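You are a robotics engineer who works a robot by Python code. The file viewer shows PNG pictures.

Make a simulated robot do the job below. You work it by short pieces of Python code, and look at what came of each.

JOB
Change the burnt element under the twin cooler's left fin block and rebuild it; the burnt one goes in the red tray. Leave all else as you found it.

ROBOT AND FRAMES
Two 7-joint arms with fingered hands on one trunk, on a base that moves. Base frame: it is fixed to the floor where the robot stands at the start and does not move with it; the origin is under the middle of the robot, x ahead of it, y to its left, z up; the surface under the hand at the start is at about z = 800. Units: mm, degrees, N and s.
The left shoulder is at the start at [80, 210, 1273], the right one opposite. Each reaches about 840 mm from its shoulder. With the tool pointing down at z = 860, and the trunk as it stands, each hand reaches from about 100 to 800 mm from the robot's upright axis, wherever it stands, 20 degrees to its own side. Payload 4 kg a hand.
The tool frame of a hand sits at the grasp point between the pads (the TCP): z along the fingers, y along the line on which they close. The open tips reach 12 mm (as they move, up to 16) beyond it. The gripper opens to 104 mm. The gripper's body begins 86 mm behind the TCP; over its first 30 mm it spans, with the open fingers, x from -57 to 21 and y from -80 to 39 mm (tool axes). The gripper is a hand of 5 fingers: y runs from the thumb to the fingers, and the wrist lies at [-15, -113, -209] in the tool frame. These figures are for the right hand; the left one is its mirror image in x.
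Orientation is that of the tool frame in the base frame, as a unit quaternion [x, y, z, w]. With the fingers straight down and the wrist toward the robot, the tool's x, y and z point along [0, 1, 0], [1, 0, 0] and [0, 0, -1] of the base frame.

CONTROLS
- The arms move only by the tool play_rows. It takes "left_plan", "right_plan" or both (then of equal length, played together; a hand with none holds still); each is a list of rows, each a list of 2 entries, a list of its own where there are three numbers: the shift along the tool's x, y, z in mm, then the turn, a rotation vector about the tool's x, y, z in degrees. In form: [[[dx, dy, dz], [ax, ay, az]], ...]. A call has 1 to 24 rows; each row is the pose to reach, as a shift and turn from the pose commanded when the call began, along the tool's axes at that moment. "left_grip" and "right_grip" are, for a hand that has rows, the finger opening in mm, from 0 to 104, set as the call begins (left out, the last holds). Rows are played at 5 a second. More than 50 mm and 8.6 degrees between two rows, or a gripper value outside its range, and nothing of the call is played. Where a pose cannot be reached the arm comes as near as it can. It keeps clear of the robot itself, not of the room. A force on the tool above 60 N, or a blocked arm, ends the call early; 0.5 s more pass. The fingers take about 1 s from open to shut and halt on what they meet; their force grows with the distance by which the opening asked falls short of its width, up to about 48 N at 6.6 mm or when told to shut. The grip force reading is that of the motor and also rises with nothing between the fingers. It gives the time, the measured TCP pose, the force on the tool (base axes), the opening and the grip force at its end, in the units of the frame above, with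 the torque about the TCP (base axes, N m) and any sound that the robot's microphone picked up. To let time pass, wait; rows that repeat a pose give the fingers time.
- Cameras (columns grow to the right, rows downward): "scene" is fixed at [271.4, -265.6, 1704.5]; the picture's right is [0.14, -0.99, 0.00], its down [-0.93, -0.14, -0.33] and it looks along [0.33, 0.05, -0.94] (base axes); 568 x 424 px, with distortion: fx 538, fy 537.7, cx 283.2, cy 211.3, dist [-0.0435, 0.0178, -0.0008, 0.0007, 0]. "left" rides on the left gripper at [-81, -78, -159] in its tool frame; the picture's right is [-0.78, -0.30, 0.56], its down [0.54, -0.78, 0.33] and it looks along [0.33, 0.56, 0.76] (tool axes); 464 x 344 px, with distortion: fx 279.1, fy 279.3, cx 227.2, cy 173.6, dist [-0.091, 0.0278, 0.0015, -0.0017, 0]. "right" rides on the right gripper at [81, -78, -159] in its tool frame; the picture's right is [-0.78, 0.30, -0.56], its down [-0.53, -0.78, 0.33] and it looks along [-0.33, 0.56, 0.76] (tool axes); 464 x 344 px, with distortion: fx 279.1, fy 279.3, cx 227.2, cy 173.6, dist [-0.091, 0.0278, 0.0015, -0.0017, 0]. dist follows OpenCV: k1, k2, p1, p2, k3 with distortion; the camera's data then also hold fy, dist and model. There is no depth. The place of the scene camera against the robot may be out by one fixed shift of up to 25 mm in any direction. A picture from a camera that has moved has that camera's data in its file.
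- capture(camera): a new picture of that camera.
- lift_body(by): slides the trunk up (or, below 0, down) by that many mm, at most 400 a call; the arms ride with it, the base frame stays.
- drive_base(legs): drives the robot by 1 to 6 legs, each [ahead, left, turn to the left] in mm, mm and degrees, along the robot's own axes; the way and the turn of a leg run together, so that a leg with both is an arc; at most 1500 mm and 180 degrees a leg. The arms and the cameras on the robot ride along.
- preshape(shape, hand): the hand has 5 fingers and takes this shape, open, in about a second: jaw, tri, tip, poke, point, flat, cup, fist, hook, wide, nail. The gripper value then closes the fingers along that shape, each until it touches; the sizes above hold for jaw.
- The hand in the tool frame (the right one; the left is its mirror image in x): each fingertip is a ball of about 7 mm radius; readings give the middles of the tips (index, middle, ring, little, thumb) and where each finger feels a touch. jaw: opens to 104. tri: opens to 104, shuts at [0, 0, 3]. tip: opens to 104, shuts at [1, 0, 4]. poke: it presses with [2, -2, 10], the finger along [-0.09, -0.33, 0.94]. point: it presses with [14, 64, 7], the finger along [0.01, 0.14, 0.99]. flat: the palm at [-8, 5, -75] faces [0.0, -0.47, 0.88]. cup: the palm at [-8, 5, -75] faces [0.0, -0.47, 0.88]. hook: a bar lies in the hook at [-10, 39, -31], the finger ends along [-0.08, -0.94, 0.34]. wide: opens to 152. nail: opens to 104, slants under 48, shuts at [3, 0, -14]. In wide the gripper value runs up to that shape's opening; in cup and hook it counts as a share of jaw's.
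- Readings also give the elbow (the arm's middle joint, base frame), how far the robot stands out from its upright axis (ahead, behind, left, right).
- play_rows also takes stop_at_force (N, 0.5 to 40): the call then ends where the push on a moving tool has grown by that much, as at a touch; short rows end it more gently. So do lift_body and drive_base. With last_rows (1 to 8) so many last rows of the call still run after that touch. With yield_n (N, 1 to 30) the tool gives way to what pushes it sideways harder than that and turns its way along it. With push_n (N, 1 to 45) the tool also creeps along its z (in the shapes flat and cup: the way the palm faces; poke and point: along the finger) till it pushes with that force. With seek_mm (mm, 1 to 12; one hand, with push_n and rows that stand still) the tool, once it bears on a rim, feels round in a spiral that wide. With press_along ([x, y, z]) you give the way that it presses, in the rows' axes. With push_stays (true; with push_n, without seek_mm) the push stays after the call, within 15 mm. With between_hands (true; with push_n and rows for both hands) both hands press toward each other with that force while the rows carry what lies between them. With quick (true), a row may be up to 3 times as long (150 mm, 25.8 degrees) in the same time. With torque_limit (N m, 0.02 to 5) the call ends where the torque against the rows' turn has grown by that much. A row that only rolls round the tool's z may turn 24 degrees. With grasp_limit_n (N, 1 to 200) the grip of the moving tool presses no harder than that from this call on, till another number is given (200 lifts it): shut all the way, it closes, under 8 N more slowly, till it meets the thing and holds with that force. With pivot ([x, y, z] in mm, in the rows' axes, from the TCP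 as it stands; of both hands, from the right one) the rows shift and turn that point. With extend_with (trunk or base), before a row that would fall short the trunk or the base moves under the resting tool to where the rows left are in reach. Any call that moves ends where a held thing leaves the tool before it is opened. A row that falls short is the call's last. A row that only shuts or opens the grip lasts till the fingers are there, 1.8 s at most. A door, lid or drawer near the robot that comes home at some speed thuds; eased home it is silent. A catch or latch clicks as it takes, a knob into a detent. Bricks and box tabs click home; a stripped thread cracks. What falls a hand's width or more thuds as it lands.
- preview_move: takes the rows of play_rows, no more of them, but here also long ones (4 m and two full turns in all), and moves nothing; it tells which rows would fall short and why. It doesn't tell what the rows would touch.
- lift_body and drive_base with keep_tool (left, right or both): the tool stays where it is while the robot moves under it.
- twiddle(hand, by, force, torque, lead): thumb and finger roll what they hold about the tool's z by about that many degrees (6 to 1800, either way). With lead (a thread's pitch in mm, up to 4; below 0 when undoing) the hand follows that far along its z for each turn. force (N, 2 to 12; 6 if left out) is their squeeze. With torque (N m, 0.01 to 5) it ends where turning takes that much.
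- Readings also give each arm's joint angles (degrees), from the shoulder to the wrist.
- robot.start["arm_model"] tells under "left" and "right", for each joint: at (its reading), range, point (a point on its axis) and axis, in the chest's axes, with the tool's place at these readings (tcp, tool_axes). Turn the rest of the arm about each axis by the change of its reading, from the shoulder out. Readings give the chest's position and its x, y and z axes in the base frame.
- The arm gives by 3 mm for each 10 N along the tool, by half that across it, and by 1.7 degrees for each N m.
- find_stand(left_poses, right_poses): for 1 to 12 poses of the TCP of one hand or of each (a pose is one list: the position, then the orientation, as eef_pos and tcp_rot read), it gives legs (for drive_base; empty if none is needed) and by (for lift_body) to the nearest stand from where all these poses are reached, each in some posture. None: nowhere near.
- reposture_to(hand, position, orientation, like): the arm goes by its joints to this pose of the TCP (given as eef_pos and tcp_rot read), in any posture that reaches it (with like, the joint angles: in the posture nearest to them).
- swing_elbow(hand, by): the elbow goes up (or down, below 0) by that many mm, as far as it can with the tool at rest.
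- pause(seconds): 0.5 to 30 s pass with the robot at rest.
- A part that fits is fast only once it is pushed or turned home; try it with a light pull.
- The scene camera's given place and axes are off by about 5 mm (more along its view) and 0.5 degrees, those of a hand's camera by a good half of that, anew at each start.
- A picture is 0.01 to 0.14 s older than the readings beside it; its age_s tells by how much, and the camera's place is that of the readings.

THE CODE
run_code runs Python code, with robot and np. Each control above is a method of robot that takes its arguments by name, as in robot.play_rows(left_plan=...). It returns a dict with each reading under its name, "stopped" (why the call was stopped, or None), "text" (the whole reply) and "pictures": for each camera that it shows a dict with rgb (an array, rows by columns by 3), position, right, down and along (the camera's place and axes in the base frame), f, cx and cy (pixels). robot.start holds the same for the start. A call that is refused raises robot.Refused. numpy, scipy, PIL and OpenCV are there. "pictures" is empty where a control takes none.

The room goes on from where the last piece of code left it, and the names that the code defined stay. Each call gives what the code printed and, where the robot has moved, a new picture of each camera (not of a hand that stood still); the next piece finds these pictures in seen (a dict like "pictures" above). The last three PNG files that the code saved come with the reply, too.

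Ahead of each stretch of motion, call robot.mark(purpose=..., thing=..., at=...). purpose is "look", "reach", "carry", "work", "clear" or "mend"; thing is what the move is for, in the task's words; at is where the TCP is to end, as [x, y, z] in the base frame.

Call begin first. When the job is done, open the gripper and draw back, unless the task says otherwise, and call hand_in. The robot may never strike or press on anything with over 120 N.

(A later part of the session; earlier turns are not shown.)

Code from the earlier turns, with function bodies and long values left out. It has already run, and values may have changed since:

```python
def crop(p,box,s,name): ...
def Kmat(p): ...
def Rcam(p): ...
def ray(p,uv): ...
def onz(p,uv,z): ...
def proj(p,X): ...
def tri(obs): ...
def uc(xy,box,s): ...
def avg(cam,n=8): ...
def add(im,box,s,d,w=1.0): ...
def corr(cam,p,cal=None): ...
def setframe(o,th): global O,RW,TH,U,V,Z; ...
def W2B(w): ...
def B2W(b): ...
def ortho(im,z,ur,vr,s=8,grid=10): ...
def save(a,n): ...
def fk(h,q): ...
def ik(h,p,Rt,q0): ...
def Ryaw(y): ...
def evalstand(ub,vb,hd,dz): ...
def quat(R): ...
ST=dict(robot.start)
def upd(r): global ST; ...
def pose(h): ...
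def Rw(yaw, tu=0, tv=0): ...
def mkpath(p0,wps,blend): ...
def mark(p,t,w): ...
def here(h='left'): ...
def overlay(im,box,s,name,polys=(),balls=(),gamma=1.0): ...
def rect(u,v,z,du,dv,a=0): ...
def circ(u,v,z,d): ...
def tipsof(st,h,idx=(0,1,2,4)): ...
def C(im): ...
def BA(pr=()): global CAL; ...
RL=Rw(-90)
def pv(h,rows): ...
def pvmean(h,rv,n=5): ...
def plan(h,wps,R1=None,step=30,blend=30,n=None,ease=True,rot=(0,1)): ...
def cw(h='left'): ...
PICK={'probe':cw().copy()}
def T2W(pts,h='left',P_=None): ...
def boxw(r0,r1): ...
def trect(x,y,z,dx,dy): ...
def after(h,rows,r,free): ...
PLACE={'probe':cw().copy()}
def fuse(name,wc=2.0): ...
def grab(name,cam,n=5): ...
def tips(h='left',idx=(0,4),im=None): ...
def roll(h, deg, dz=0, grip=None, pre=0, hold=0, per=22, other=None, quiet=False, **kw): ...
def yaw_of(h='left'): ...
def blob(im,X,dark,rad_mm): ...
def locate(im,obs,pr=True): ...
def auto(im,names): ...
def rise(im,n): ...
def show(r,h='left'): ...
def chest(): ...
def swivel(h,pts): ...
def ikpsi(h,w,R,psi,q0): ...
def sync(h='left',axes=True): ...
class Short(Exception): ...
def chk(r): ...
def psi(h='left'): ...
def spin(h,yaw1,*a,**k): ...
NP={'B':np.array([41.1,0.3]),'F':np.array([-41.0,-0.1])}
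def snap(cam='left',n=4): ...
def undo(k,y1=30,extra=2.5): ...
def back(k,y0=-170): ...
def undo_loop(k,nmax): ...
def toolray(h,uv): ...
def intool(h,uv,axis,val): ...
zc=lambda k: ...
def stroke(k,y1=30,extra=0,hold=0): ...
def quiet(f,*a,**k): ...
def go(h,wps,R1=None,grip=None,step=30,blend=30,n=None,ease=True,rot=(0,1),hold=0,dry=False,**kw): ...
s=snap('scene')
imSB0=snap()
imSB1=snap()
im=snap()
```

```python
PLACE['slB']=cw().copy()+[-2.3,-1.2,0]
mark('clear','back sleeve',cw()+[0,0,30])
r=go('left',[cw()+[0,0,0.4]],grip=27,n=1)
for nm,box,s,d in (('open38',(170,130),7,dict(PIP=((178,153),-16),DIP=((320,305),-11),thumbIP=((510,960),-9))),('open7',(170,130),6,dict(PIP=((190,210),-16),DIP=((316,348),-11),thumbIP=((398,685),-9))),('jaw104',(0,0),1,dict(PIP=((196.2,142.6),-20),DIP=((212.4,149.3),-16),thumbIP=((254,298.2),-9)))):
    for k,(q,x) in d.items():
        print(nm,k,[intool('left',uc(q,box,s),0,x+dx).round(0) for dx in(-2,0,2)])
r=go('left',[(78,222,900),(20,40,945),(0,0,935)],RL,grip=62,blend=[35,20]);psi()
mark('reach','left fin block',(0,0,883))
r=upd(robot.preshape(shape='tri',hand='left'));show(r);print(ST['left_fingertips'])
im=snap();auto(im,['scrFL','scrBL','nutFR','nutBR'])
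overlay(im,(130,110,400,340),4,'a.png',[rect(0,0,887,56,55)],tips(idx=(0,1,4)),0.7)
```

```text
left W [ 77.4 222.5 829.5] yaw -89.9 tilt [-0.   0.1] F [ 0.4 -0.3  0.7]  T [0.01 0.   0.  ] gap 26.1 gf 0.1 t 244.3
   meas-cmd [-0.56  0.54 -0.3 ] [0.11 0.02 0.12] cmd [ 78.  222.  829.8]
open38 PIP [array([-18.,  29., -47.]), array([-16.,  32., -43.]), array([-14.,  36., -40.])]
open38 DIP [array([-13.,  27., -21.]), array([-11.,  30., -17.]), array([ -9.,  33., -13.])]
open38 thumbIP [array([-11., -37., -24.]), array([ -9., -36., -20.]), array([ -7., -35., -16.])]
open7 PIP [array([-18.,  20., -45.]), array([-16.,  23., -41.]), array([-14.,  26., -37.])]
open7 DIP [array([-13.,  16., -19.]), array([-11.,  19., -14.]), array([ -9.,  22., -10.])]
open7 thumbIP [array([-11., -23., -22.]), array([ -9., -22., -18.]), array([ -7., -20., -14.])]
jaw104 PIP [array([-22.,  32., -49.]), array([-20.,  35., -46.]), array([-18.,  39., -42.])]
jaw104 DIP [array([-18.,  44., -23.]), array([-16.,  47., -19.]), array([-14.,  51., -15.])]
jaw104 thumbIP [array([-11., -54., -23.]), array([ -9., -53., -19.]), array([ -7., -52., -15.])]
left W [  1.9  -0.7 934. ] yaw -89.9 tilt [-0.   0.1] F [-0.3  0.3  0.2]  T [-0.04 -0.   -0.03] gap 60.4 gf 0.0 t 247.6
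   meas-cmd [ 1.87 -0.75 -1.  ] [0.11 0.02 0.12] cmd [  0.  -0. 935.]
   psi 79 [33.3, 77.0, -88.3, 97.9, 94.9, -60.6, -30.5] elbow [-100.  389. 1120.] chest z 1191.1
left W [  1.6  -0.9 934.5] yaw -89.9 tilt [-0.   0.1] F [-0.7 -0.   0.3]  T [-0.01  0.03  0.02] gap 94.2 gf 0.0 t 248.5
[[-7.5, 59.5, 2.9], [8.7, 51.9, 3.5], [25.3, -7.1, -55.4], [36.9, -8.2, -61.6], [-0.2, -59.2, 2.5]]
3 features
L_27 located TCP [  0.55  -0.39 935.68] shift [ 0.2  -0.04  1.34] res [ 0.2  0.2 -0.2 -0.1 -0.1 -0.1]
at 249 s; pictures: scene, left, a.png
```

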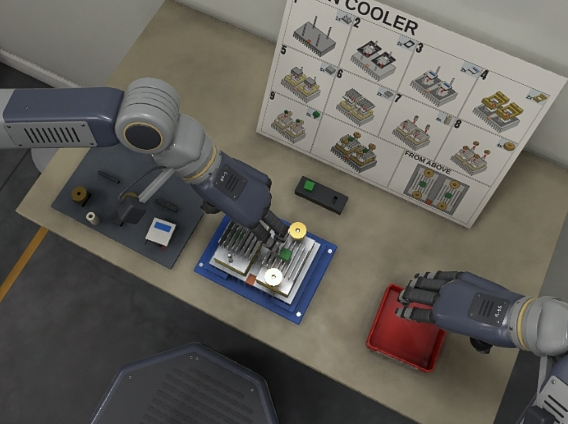

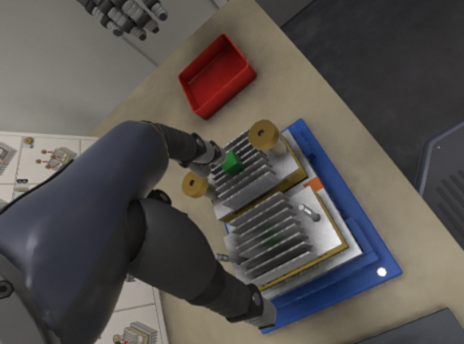

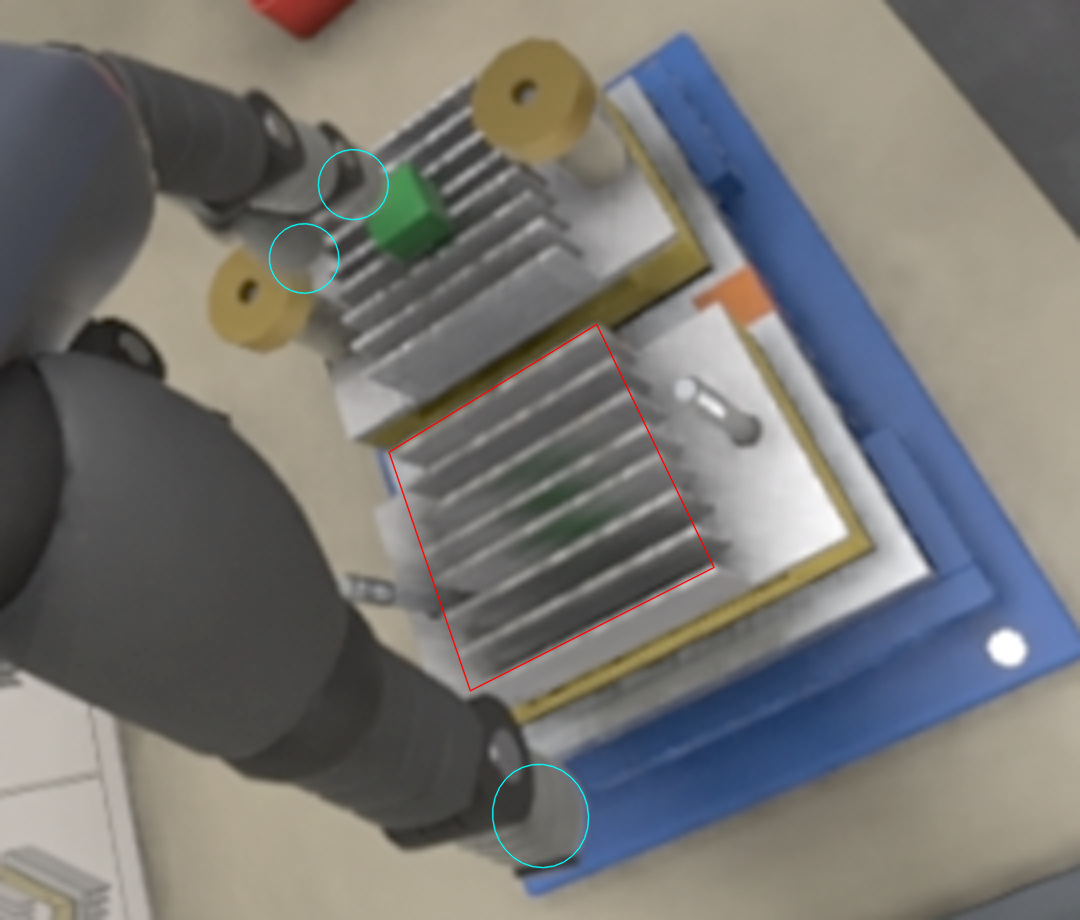

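```python
r=go('left',[(0,0,903)],RL,grip=64,step=10);print(ST['left_fingertips'])
im=snap();auto(im,['scrFL','scrBL','nutFR','nutBR'])
overlay(im,(130,110,400,340),4,'a.png',[rect(0,0,887,56,55)],tips(idx=(0,1,4)),0.7)
```

```text
left W [ -0.3   0.9 900.6] yaw -89.9 tilt [-0.   0.1] F [0.3 0.  0. ]  T [ 0.   -0.01  0.07] gap 64.5 gf 0.0 t 250.0
   meas-cmd [-0.25  0.86 -2.4 ] [0.11 0.02 0.12] cmd [  0.   0. 903.]
[[-9.0, 38.8, 3.9], [8.3, 38.7, 4.6], [25.3, -7.1, -55.4], [36.0, -8.1, -62.0], [0.0, -38.6, 3.3]]
3 features
L_28 located TCP [  0.05   0.15 903.13] shift [-0.08  0.07  0.88] res [ 0.1  0.1 -0.1  0.  -0.  -0.2]
at 250 s; pictures: scene, left, a.png
```

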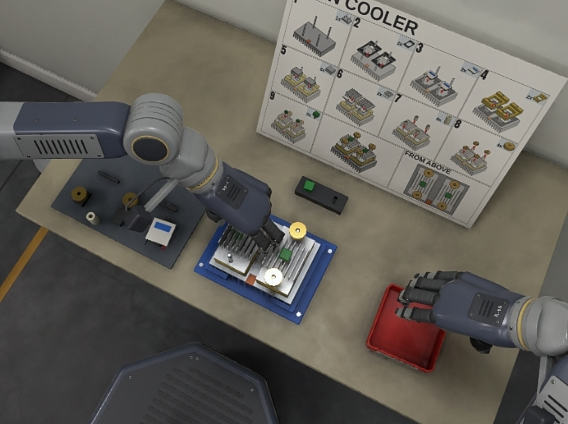

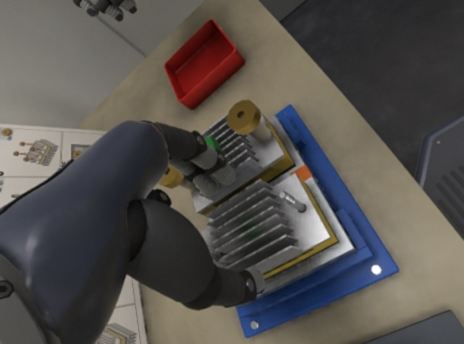

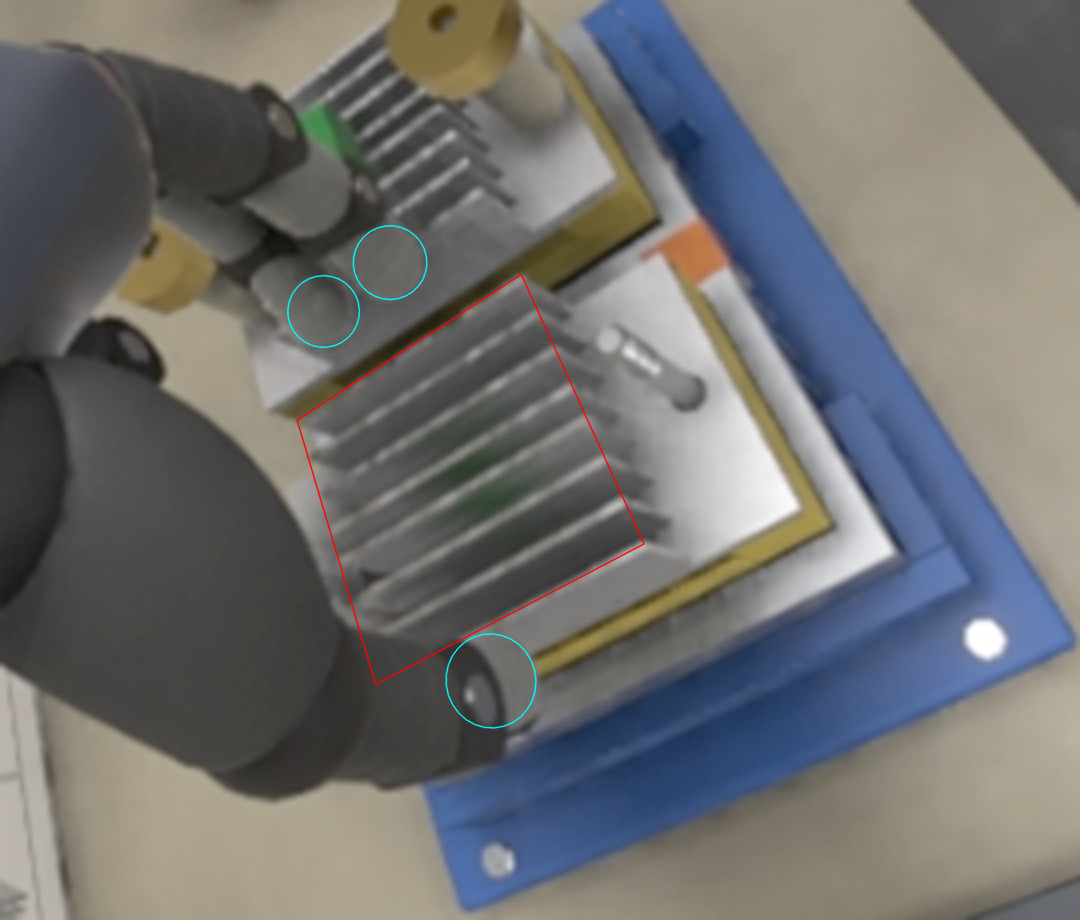

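```python
r=go('left',[(0,0.3,882)],RL,grip=62,step=6,ease=False,stop_at_force=3)
assert r['stopped'] is None
r=go('left',[(0,0.1,882)],grip=0,n=1,hold=2,grasp_limit_n=12);print(ST['left_fingertips'])
PICK['fin']=cw().copy();imFin0=snap();auto(imFin0,['scrFL','scrBL','nutFR','nutBR'])
mark('carry','left fin block to the mat',(38.5,282,835))
r=go('left',[(0,0.1,890)],step=4,ease=False,hold=2,stop_at_force=8)
imFin1=snap()
save(np.hstack([overlay(k,(160,120,360,320),4,None,[],[],0.7) for k in(imFin0,imFin1)]),'a.png')
```

```text
left W [  1.   -1.2 885.4] yaw -89.8 tilt [ 0.4 -0.8] F [ 2.  -0.6  5. ]  T [-0.   -0.02  0.02] gap 62.7 gf 0.1 t 251.3
   | left_touch: [-, [7.8, 46.5, -0.5], -, -, -]
   meas-cmd [ 0.96 -1.46  3.4 ] [-0.75 -0.36  0.23] cmd [ -0.    0.3 882. ]
left W [  0.9  -1.2 884.7] yaw -90.0 tilt [ 0.4 -0.8] F [0.4 0.4 6. ] Fm [0.  1.3 6.4] T [-0.4  -0.08  0.01] gap 49.2 gf 11.9 t 253.0
   | left_touch: [[-8.6, 26.1, 4.1], [9.1, 25.6, 3.4], -, -, [-0.2, -29.8, 2.2]]
   meas-cmd [ 0.86 -1.29  2.7 ] [-0.75 -0.36  0.01] cmd [ -0.    0.1 882. ]
[[-8.5, 31.4, 4.7], [8.7, 30.4, 3.2], [24.6, -7.6, -62.2], [37.6, -7.4, -67.4], [0.1, -34.9, 3.3]]
3 features
L_29 located TCP [  0.58  -1.26 884.59] shift [ 0.3  -0.51  1.49] res [ 0.3 -0.1 -0.2  0.  -0.2  0. ]
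left W [  0.3  -0.2 889.6] yaw -90.0 tilt [0.1 0. ] F [ 0.  -2.6 -2.9] Fm [-0.1 -0.9 -1.1] T [-0.06  0.01  0.02] gap 48.9 gf 11.9 t 254.7
   | left_touch: [[-8.5, 26.4, 4.3], [9.2, 26.0, 3.7], -, -, [-0.1, -29.2, 2.5]]
   meas-cmd [ 0.32 -0.31 -0.4 ] [ 0.02 -0.11  0.01] cmd [ -0.    0.1 890. ]
at 255 s; pictures: scene, left, a.png
```

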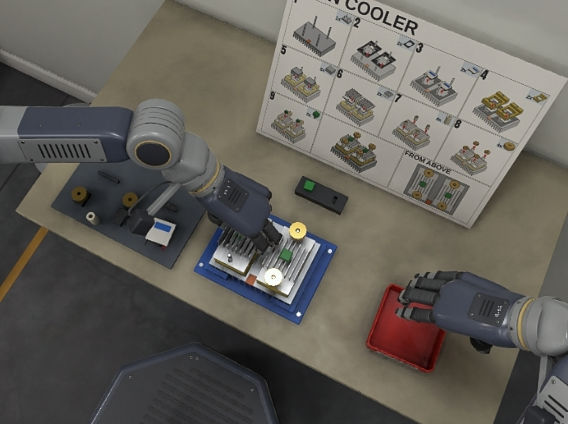

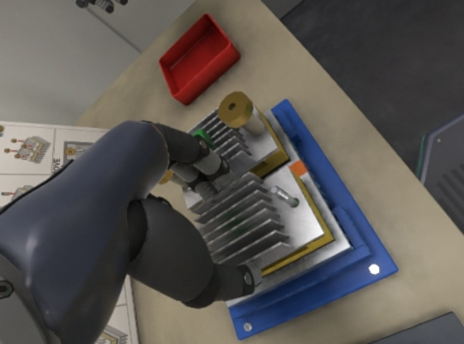

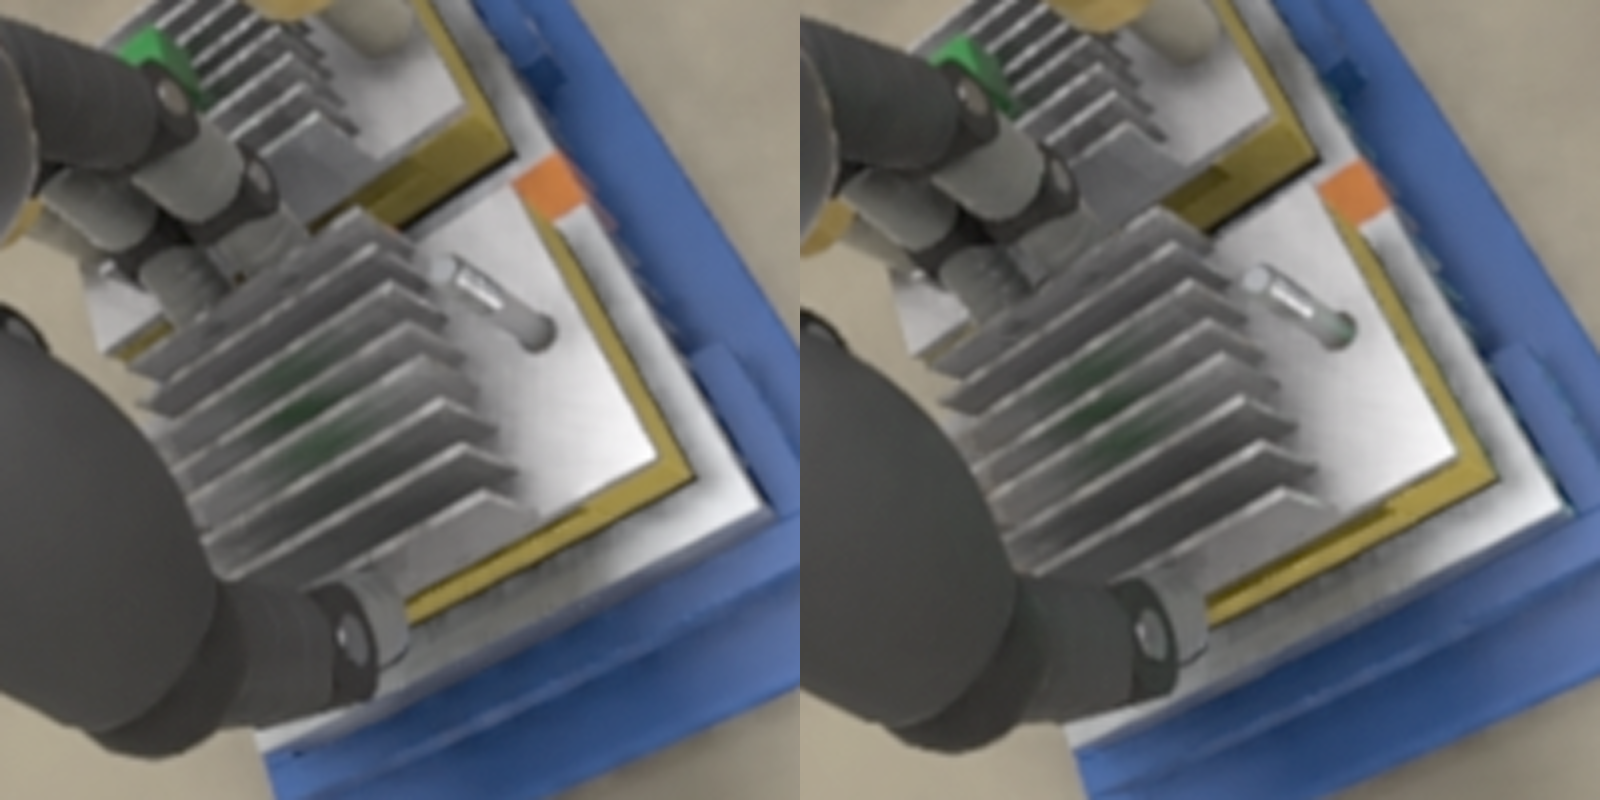

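```python
r=go('left',[(0.2,-0.9,893),(0.2,-0.9,945)],step=7,blend=1,ease=False,stop_at_force=5)
imFin2=snap();s=snap('scene');rr=snap('right')
overlay(imFin2,(160,120,360,320),5,'a.png',[],[],0.7)
overlay(rr,(170,0,330,150),7,'b.png',[],[],0.7)
```

```text
left W [  0.8   0.6 945.4] yaw -90.0 tilt [0.2 0. ] F [ 0.5  0.3 -0.4]  T [0.   0.   0.02] gap 48.9 gf 11.7 t 257.4
   | left_touch: [[-8.8, 25.7, 3.4], [8.9, 25.8, 4.2], -, -, [0.4, -29.8, 2.6]]
   meas-cmd [0.59 1.48 0.4 ] [ 0.04 -0.23  0.01] cmd [  0.2  -0.9 945. ]
at 257 s; pictures: scene, left, a.png, b.png
```

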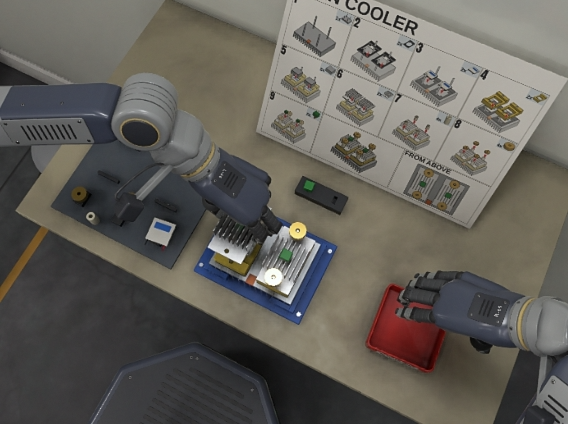

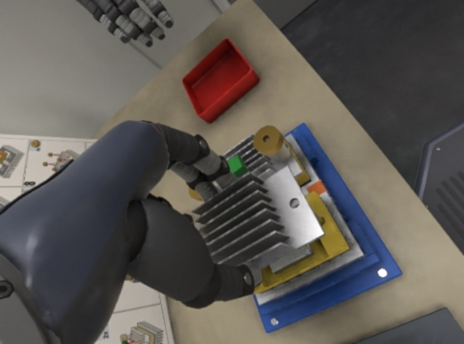

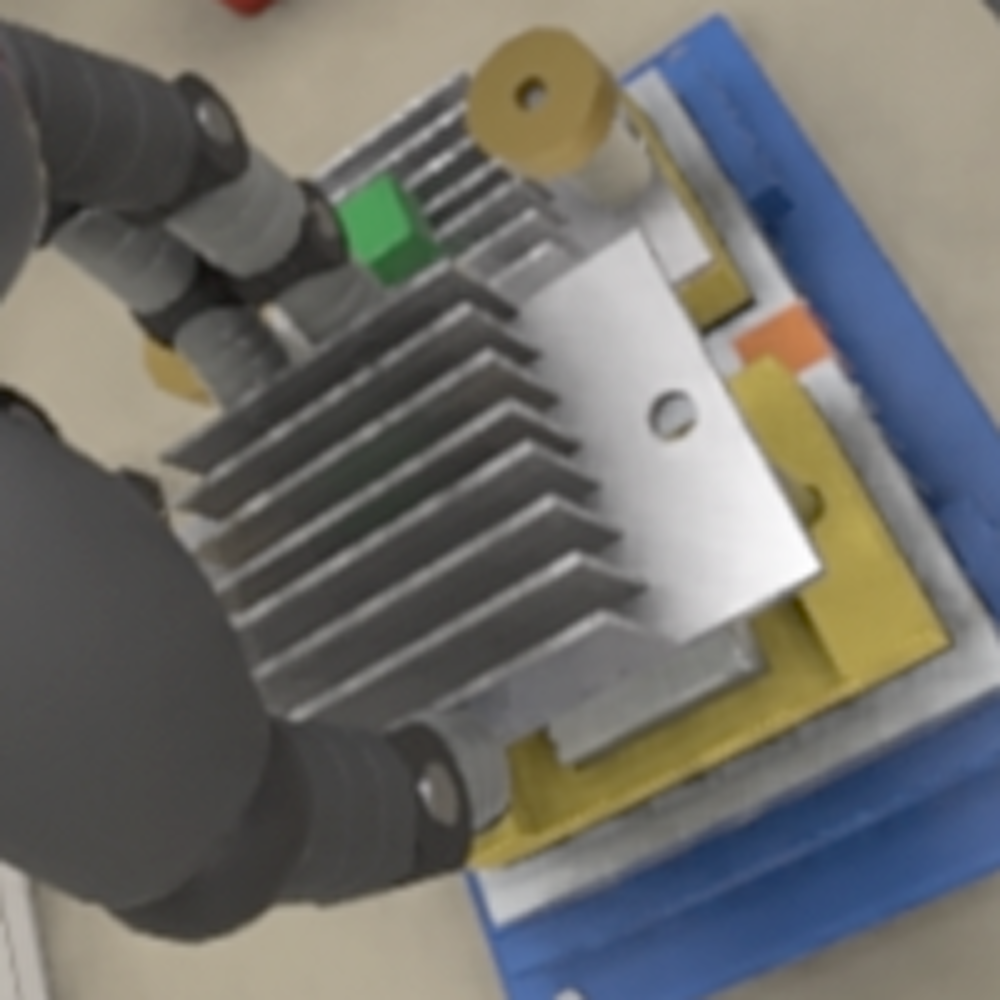

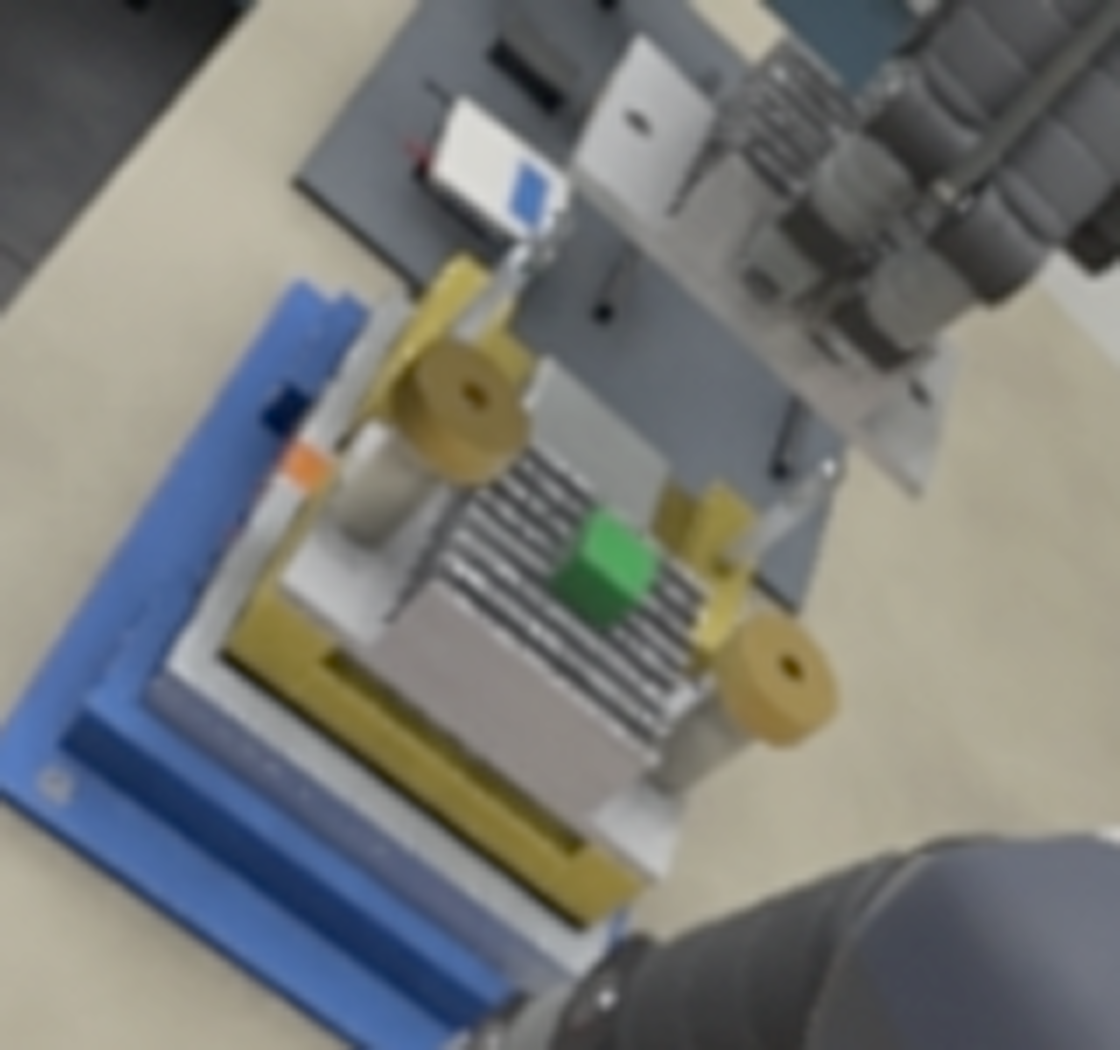

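```python
r=go('left',[(37,262,935),(38.5,280,848)],RL,blend=55);psi()
r=go('left',[(38.5,280,830)],step=3,ease=False,stop_at_force=3)
imFin3=snap();s=snap('scene');SC2=s
overlay(imFin3,(130,100,400,340),4,'a.png',[rect(38.5,282,814,100,57)],[],0.7)
overlay(s,(195,190,330,315),8,'b.png',[],[],0.8)
```

```text
left W [ 37.8 279.7 848.4] yaw -90.0 tilt [0.1 0. ] F [-0.1 -0.6 -1.6]  T [ 0.01 -0.01 -0.03] gap 48.2 gf 12.1 t 261.6
   | left_touch: [[-8.1, 25.8, 4.0], [8.2, 26.1, 3.8], -, -, [-0.2, -29.8, 3.3]]
   meas-cmd [-0.71 -0.34  0.4 ] [ 0.02 -0.11  0.01] cmd [ 38.5 280.  848. ]
   psi 75 [65.5, 67.2, -89.5, 76.7, 104.5, -79.1, -83.5] elbow [-239.  472. 1077.] chest z 1191.3
left W [ 39.4 278.9 837.6] yaw -90.0 tilt [0.1 0. ] F [0.2 0.2 0. ]  T [-0.04 -0.    0.04] gap 48.5 gf 12.0 t 263.4
   | left_touch: [[-9.1, 26.0, 4.5], [8.0, 26.3, 4.0], -, -, [-0.4, -30.5, 2.6]]
   | stopped in row 6 (left hand): the force on the tool changed by as much as was asked; the commanded pose now lies on the row's line, as far along as the tool got
   meas-cmd [ 0.9  -1.06 -0.  ] [ 0.02 -0.11  0.01] cmd [ 38.5 280.  837.6]
at 263 s; pictures: scene, left, a.png, b.png
```

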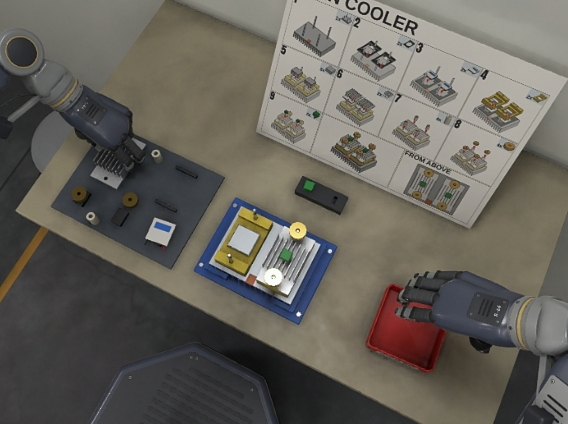

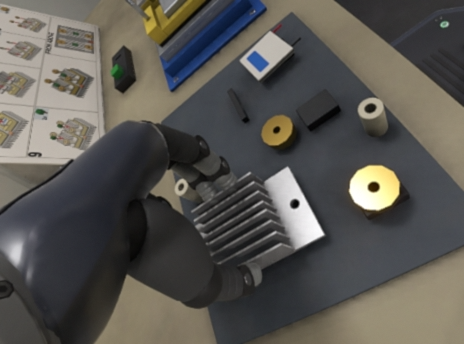

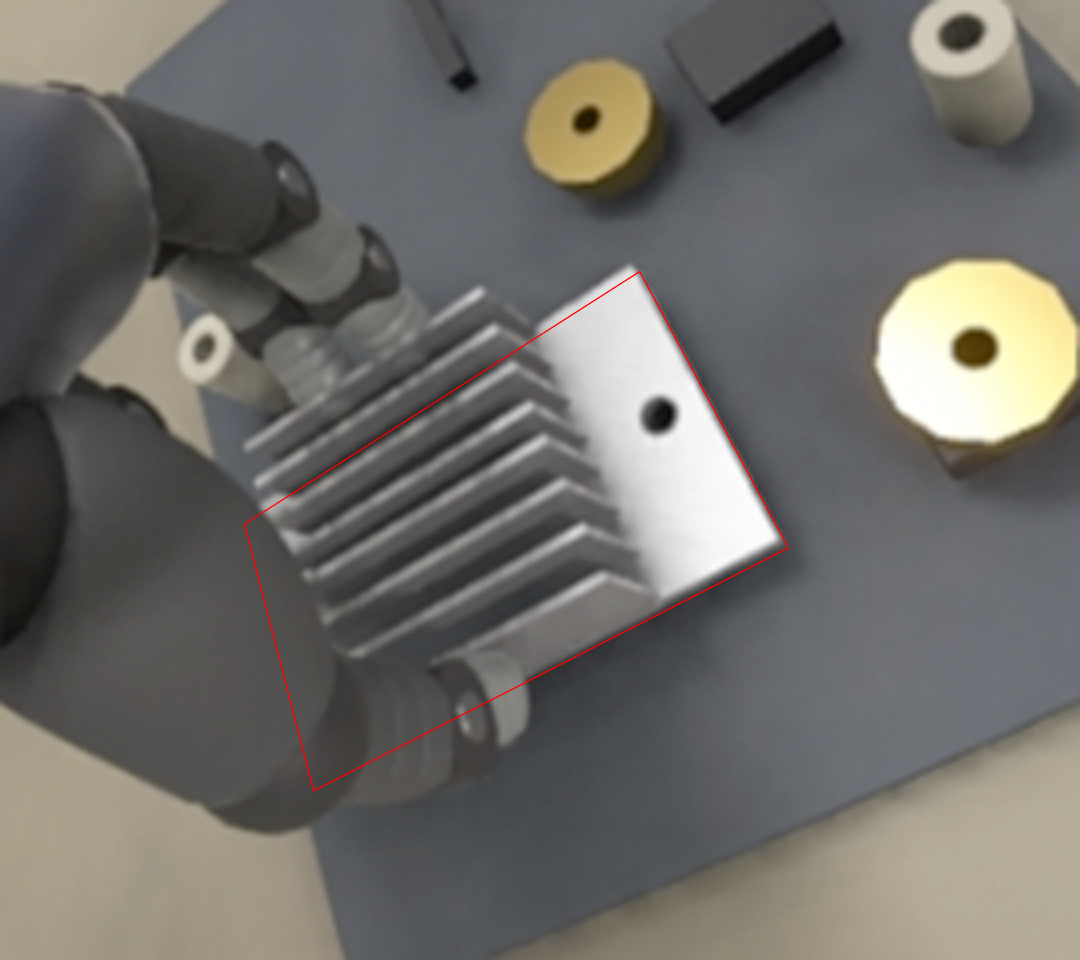

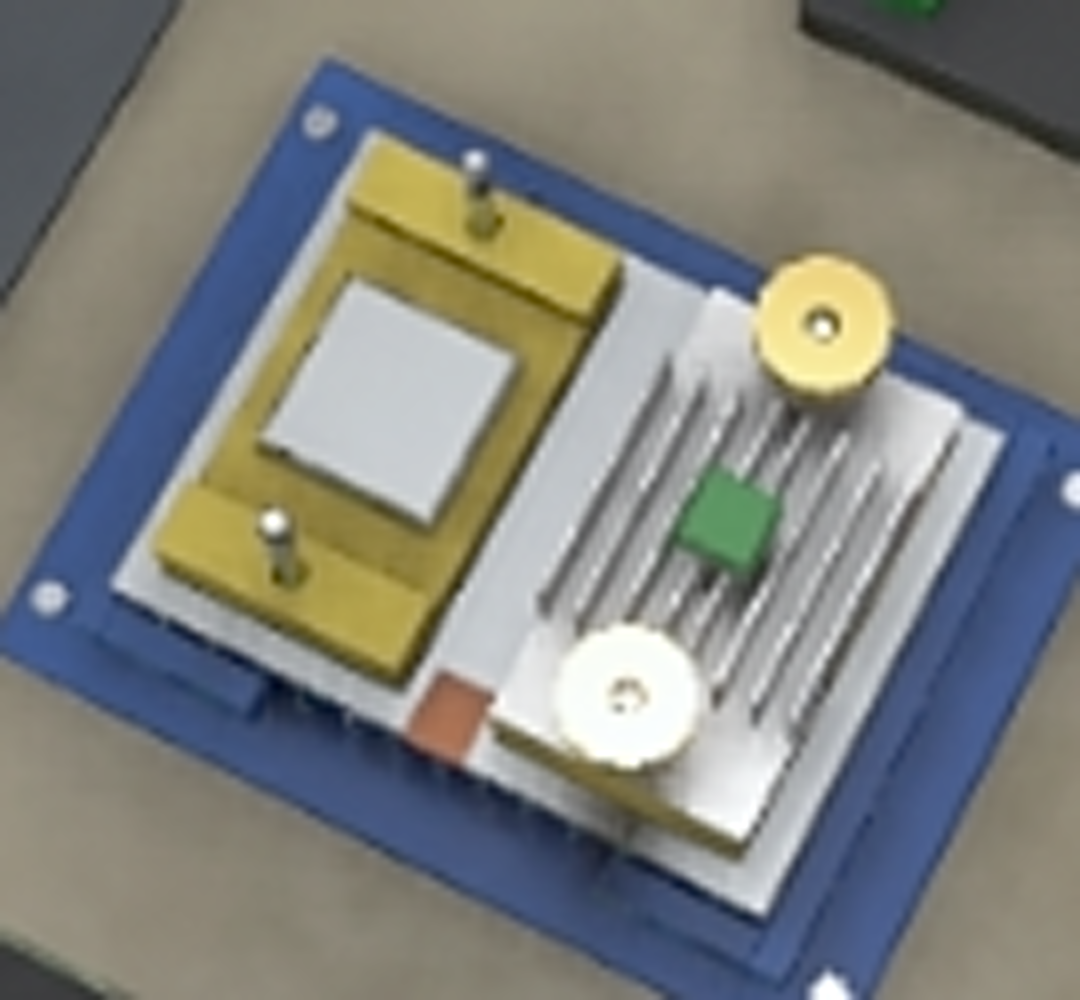

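```python
r=go('left',[(38.5,280,837)],n=1)
PLACE['fin']=cw().copy()
mark('clear','left fin block',cw()+[0,0,30])
r=go('left',[cw()+[0,0,0.2]],grip=65,n=1)
imFin4=snap()
mark('reach','metal block on the element',(0,0,860))
r=go('left',[(38.5,280,915),(3,20,945),(0,0,905)],RL,blend=[35,20]);psi()
imB0=snap();auto(imB0,['scrFL','scrBL','nutFR','nutBR'])
overlay(imB0,(190,130,380,330),6,'a.png',[],[],0.7)
```

```text
left W [ 39.7 279.6 837.4] yaw -90.0 tilt [ 0.2 -0.1] F [-0.1 -0.6  1.4]  T [-0.03  0.01  0.02] gap 48.5 gf 11.8 t 263.7
   | left_touch: [[-8.6, 26.2, 3.9], [8.1, 25.7, 3.4], -, -, [-0.8, -30.0, 2.7]]
   meas-cmd [ 1.22 -0.42  0.4 ] [-0.08 -0.24  0.01] cmd [ 38.5 280.  837. ]
left W [ 38.5 279.3 836.5] yaw -90.0 tilt [0.1 0. ] F [-0.5 -0.2  0.1]  T [ 0.02 -0.03  0.01] gap 66.9 gf 0.0 t 265.2
   meas-cmd [ 0.05 -0.71 -0.7 ] [ 0.02 -0.11  0.01] cmd [ 38.5 280.  837.2]
left W [  2.    0.1 904.1] yaw -90.0 tilt [0.2 0. ] F [ 0.2  1.6 -0.5]  T [ 0.   -0.03  0.  ] gap 66.7 gf 0.0 t 269.8
   meas-cmd [ 2.    0.14 -0.9 ] [ 0.04 -0.23  0.01] cmd [  0.  -0. 905.]
   psi 77 [33.7, 72.4, -90.4, 96.8, 91.1, -59.3, -32.4] elbow [-108.  388. 1098.] chest z 1191.2
3 features
L_37 located TCP [  0.26   0.22 905.83] shift [-0.1   0.45  0.91] res [ 0.3  0.  -0.   0.  -0.3 -0. ]
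at 270 s; pictures: scene, left, a.png
```

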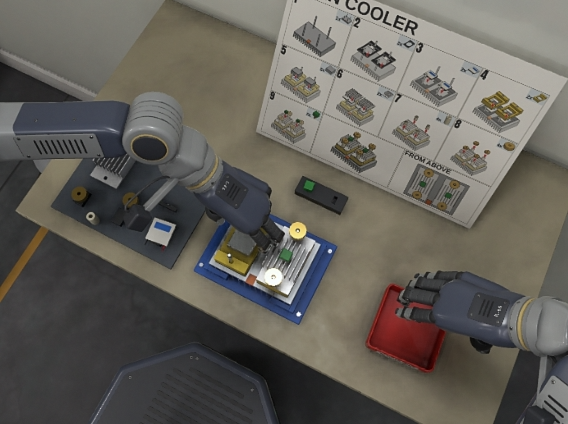

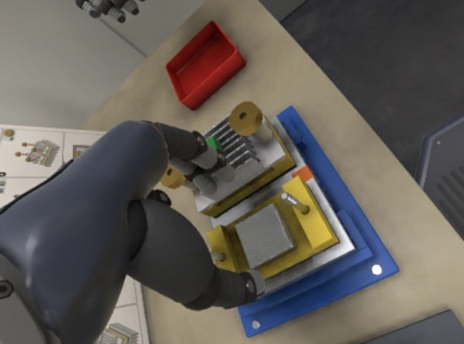

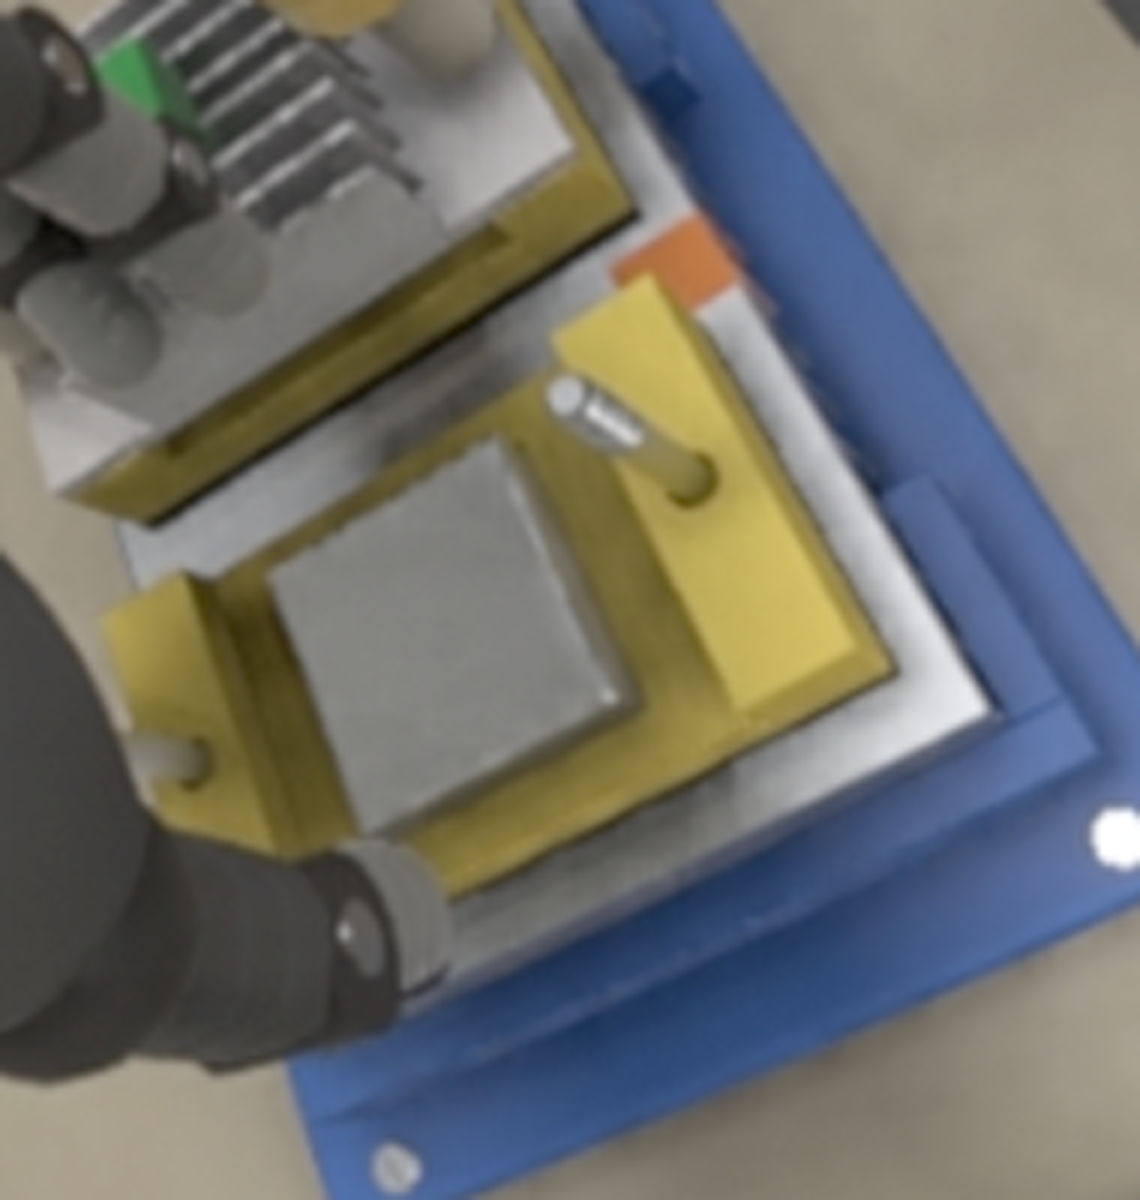

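```python
cs=lambda q:(C(SC2),uc(q,(195,190),8));cl=lambda q:(C(imB0),uc(q,(190,130),6))
for k,(a,b) in {'blk BR':((520,354),(268,574)),'blk FR':((431,524),(494,441)),'blk FL':((256,437),(607,706)),'blk BL':((355,274),(362,838)),'fr FR top':((396,671),(648,272)),'fr FL top':((150,549),(855,648)),'fr FLin top':((193,477),(738,709)),'fr FRin top':((433,598),(551,333)),'fr BRin top':((588,316),(183,572)),'fr BR top':((619,254),(103,620)),'studF':((273,522),(566,396)),'sink FL':((110,584),(990,712))}.items():
    X,e=tri([cs(a),cl(b)]);print(k,B2W(X).round(1),e)
def onv(p,uv,axis,val):
    o,d=ray(p,uv);o=B2W(o);d=RW@d;return o+d*(val-o[axis])/d[axis]
print('frame FL bottom',onv(*cl((893,671)),0,-49),onv(*cl((893,671)),1,28.5))
print('step corner',onv(*cl((752,724)),1,28.5))
print('right frame: step',onv(*cl((512,241)),1,-47.5),'bottom',onv(*cl((632,205)),1,-47.5),'gasket bottom',onv(*cl((640,216)),1,-47.5),'plate top',onv(*cl((574,147)),1,-47.5),'step back',onv(*cl((172,455)),1,-47.5))
print('blk base FL',onv(*cl((636,707)),0,-20),onv(*cl((636,707)),1,20))
save(np.hstack([ortho(imB0,858,(-60,60),(-50,40),7),ortho(SC2,858,(-60,60),(-50,40),7)]),'a.png')
```

```text
blk BR [ 19.7 -19.1 860.5] [array([ 0.01, -0.09]), array([ 0.13, -0.11])]
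blk FR [-19.3 -19.6 858.5] [array([ 0.08, -0.24]), array([ 0.41, -0.27])]
blk FL [-19.3  20.3 860. ] [array([ 0.15, -0.54]), array([ 0.98, -0.69])]
blk BL [ 20.6  19.8 857.4] [array([ 0.01, -0.43]), array([ 0.61, -0.64])]
fr FR top [-49.3 -28.1 860.3] [array([ 0.11, -0.21]), array([ 0.42, -0.21])]
fr FL top [-49.5  27.9 858.8] [array([ 0.19, -0.34]), array([ 0.82, -0.37])]
fr FLin top [-32.9  27.7 858.2] [array([ 0.02, -0.06]), array([ 0.12, -0.07])]
fr FRin top [-33.4 -27.7 861.1] [array([-0.  ,  0.01]), array([-0.02,  0.01])]
fr BRin top [ 33.6 -27.4 859.1] [array([ 0.01, -0.15]), array([ 0.21, -0.19])]
fr BR top [ 48.3 -26.9 860.6] [array([-0. , -0.4]), array([ 0.51, -0.52])]
studF [-41.3   0.1 900.2] [array([ 0.09, -0.21]), array([ 0.47, -0.28])]
sink FL [-56.3  36.9 835.4] [array([ 0.02, -0.03]), array([ 0.09, -0.03])]
frame FL bottom [-49.          28.3830753  841.64770732] [-49.07526136  28.5        842.17284454]
step corner [-32.03596896  28.5        851.65962901]
right frame: step [-32.78803172 -47.5        854.22116316] bottom [-49.11005828 -47.5        844.0187082 ] gasket bottom [-48.75200777 -47.5        839.92168017] plate top [-49.3059975  -47.5        866.21020842] step back [ 31.01481128 -47.5        856.00546563]
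blk base FL [-20.          20.50995991 853.90755832] [-19.45822647  20.         852.04207324]
at 270 s; pictures: a.png
```

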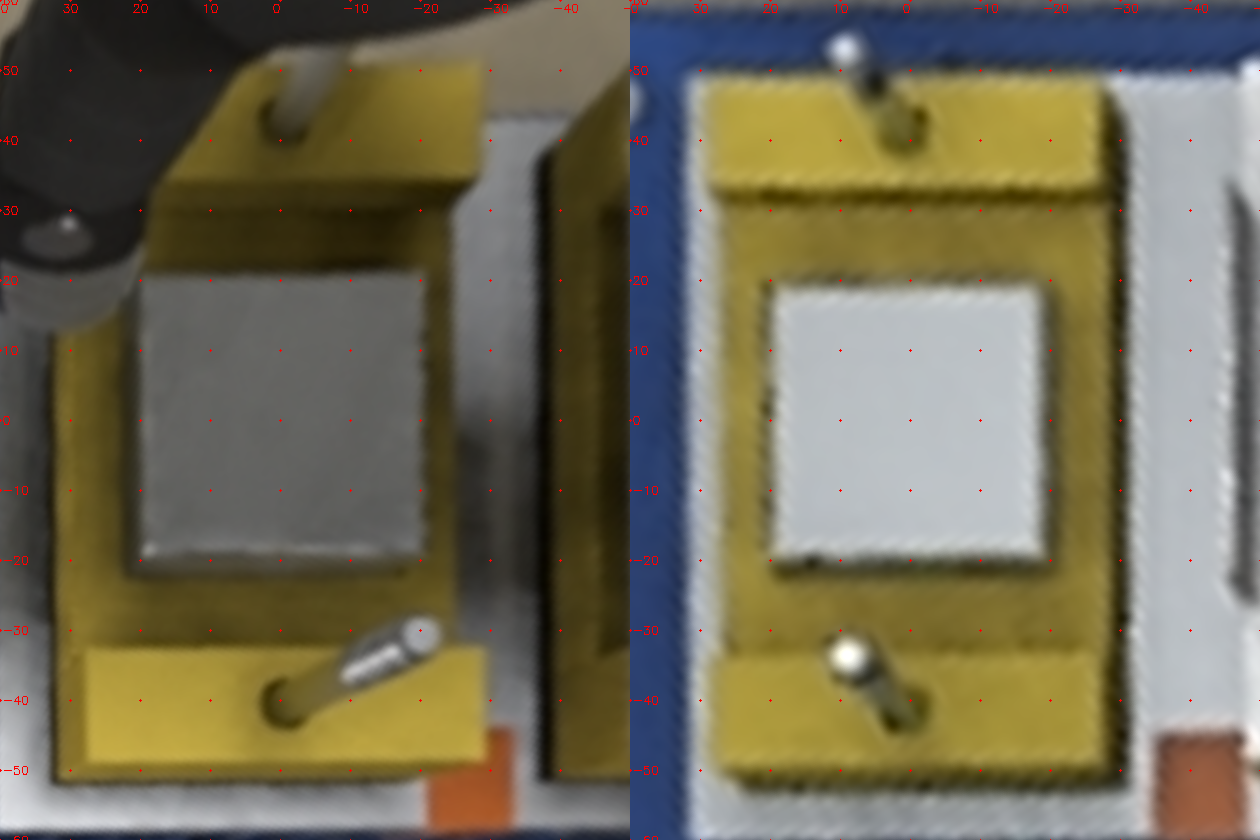

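```python
r=go('left',[(0,0.2,871)],RL,grip=46,step=11);print(ST['left_fingertips'])
r=go('left',[(0,0.2,860)],RL,step=2.2,ease=False,stop_at_force=2)
imB1=snap();auto(imB1,['scrFL','scrBL','nutFR','nutBR'])
overlay(imB1,(170,130,350,310),6,'a.png',[rect(0,0,860.5,40,40)],tips(idx=(0,1,4)),0.7)
```

```text
left W [  1.4   0.9 872.7] yaw -89.7 tilt [ 0.4 -0.8] F [-0.3  7.8 11.6]  T [-0.85 -0.16  0.1 ] gap 43.7 gf 0.0 t 271.3
   meas-cmd [1.42 0.7  1.7 ] [-0.75 -0.36  0.35] cmd [  0.    0.2 871. ]
[[-8.4, 29.7, 4.0], [9.1, 27.0, 4.7], [25.6, -6.7, -54.6], [36.5, -7.5, -61.7], [0.0, -31.1, 3.2]]
left W [  3.6   0.3 868.6] yaw -89.4 tilt [ 0.9 -3.1] F [0.  1.5 4.9]  T [-0.05  0.03 -0.01] gap 44.1 gf 0.0 t 273.5
   | left_touch: [-, [7.4, 50.3, -13.4], -, -, -]
   | stopped in row 6 (left hand): the force on the tool changed by as much as was asked; the commanded pose now lies on the row's line, as far along as the tool got
   meas-cmd [3.64 0.07 1.27] [-3.11 -0.86  0.57] cmd [  0.    0.2 867.3]
4 features
L_38 located TCP [  2.74   0.53 869.68] shift [0.95 0.23 1.4 ] res [ 0.2  0.  -0.1  0.3 -0.9  0.4  0.3 -3.3]
at 273 s; pictures: scene, left, a.png
```

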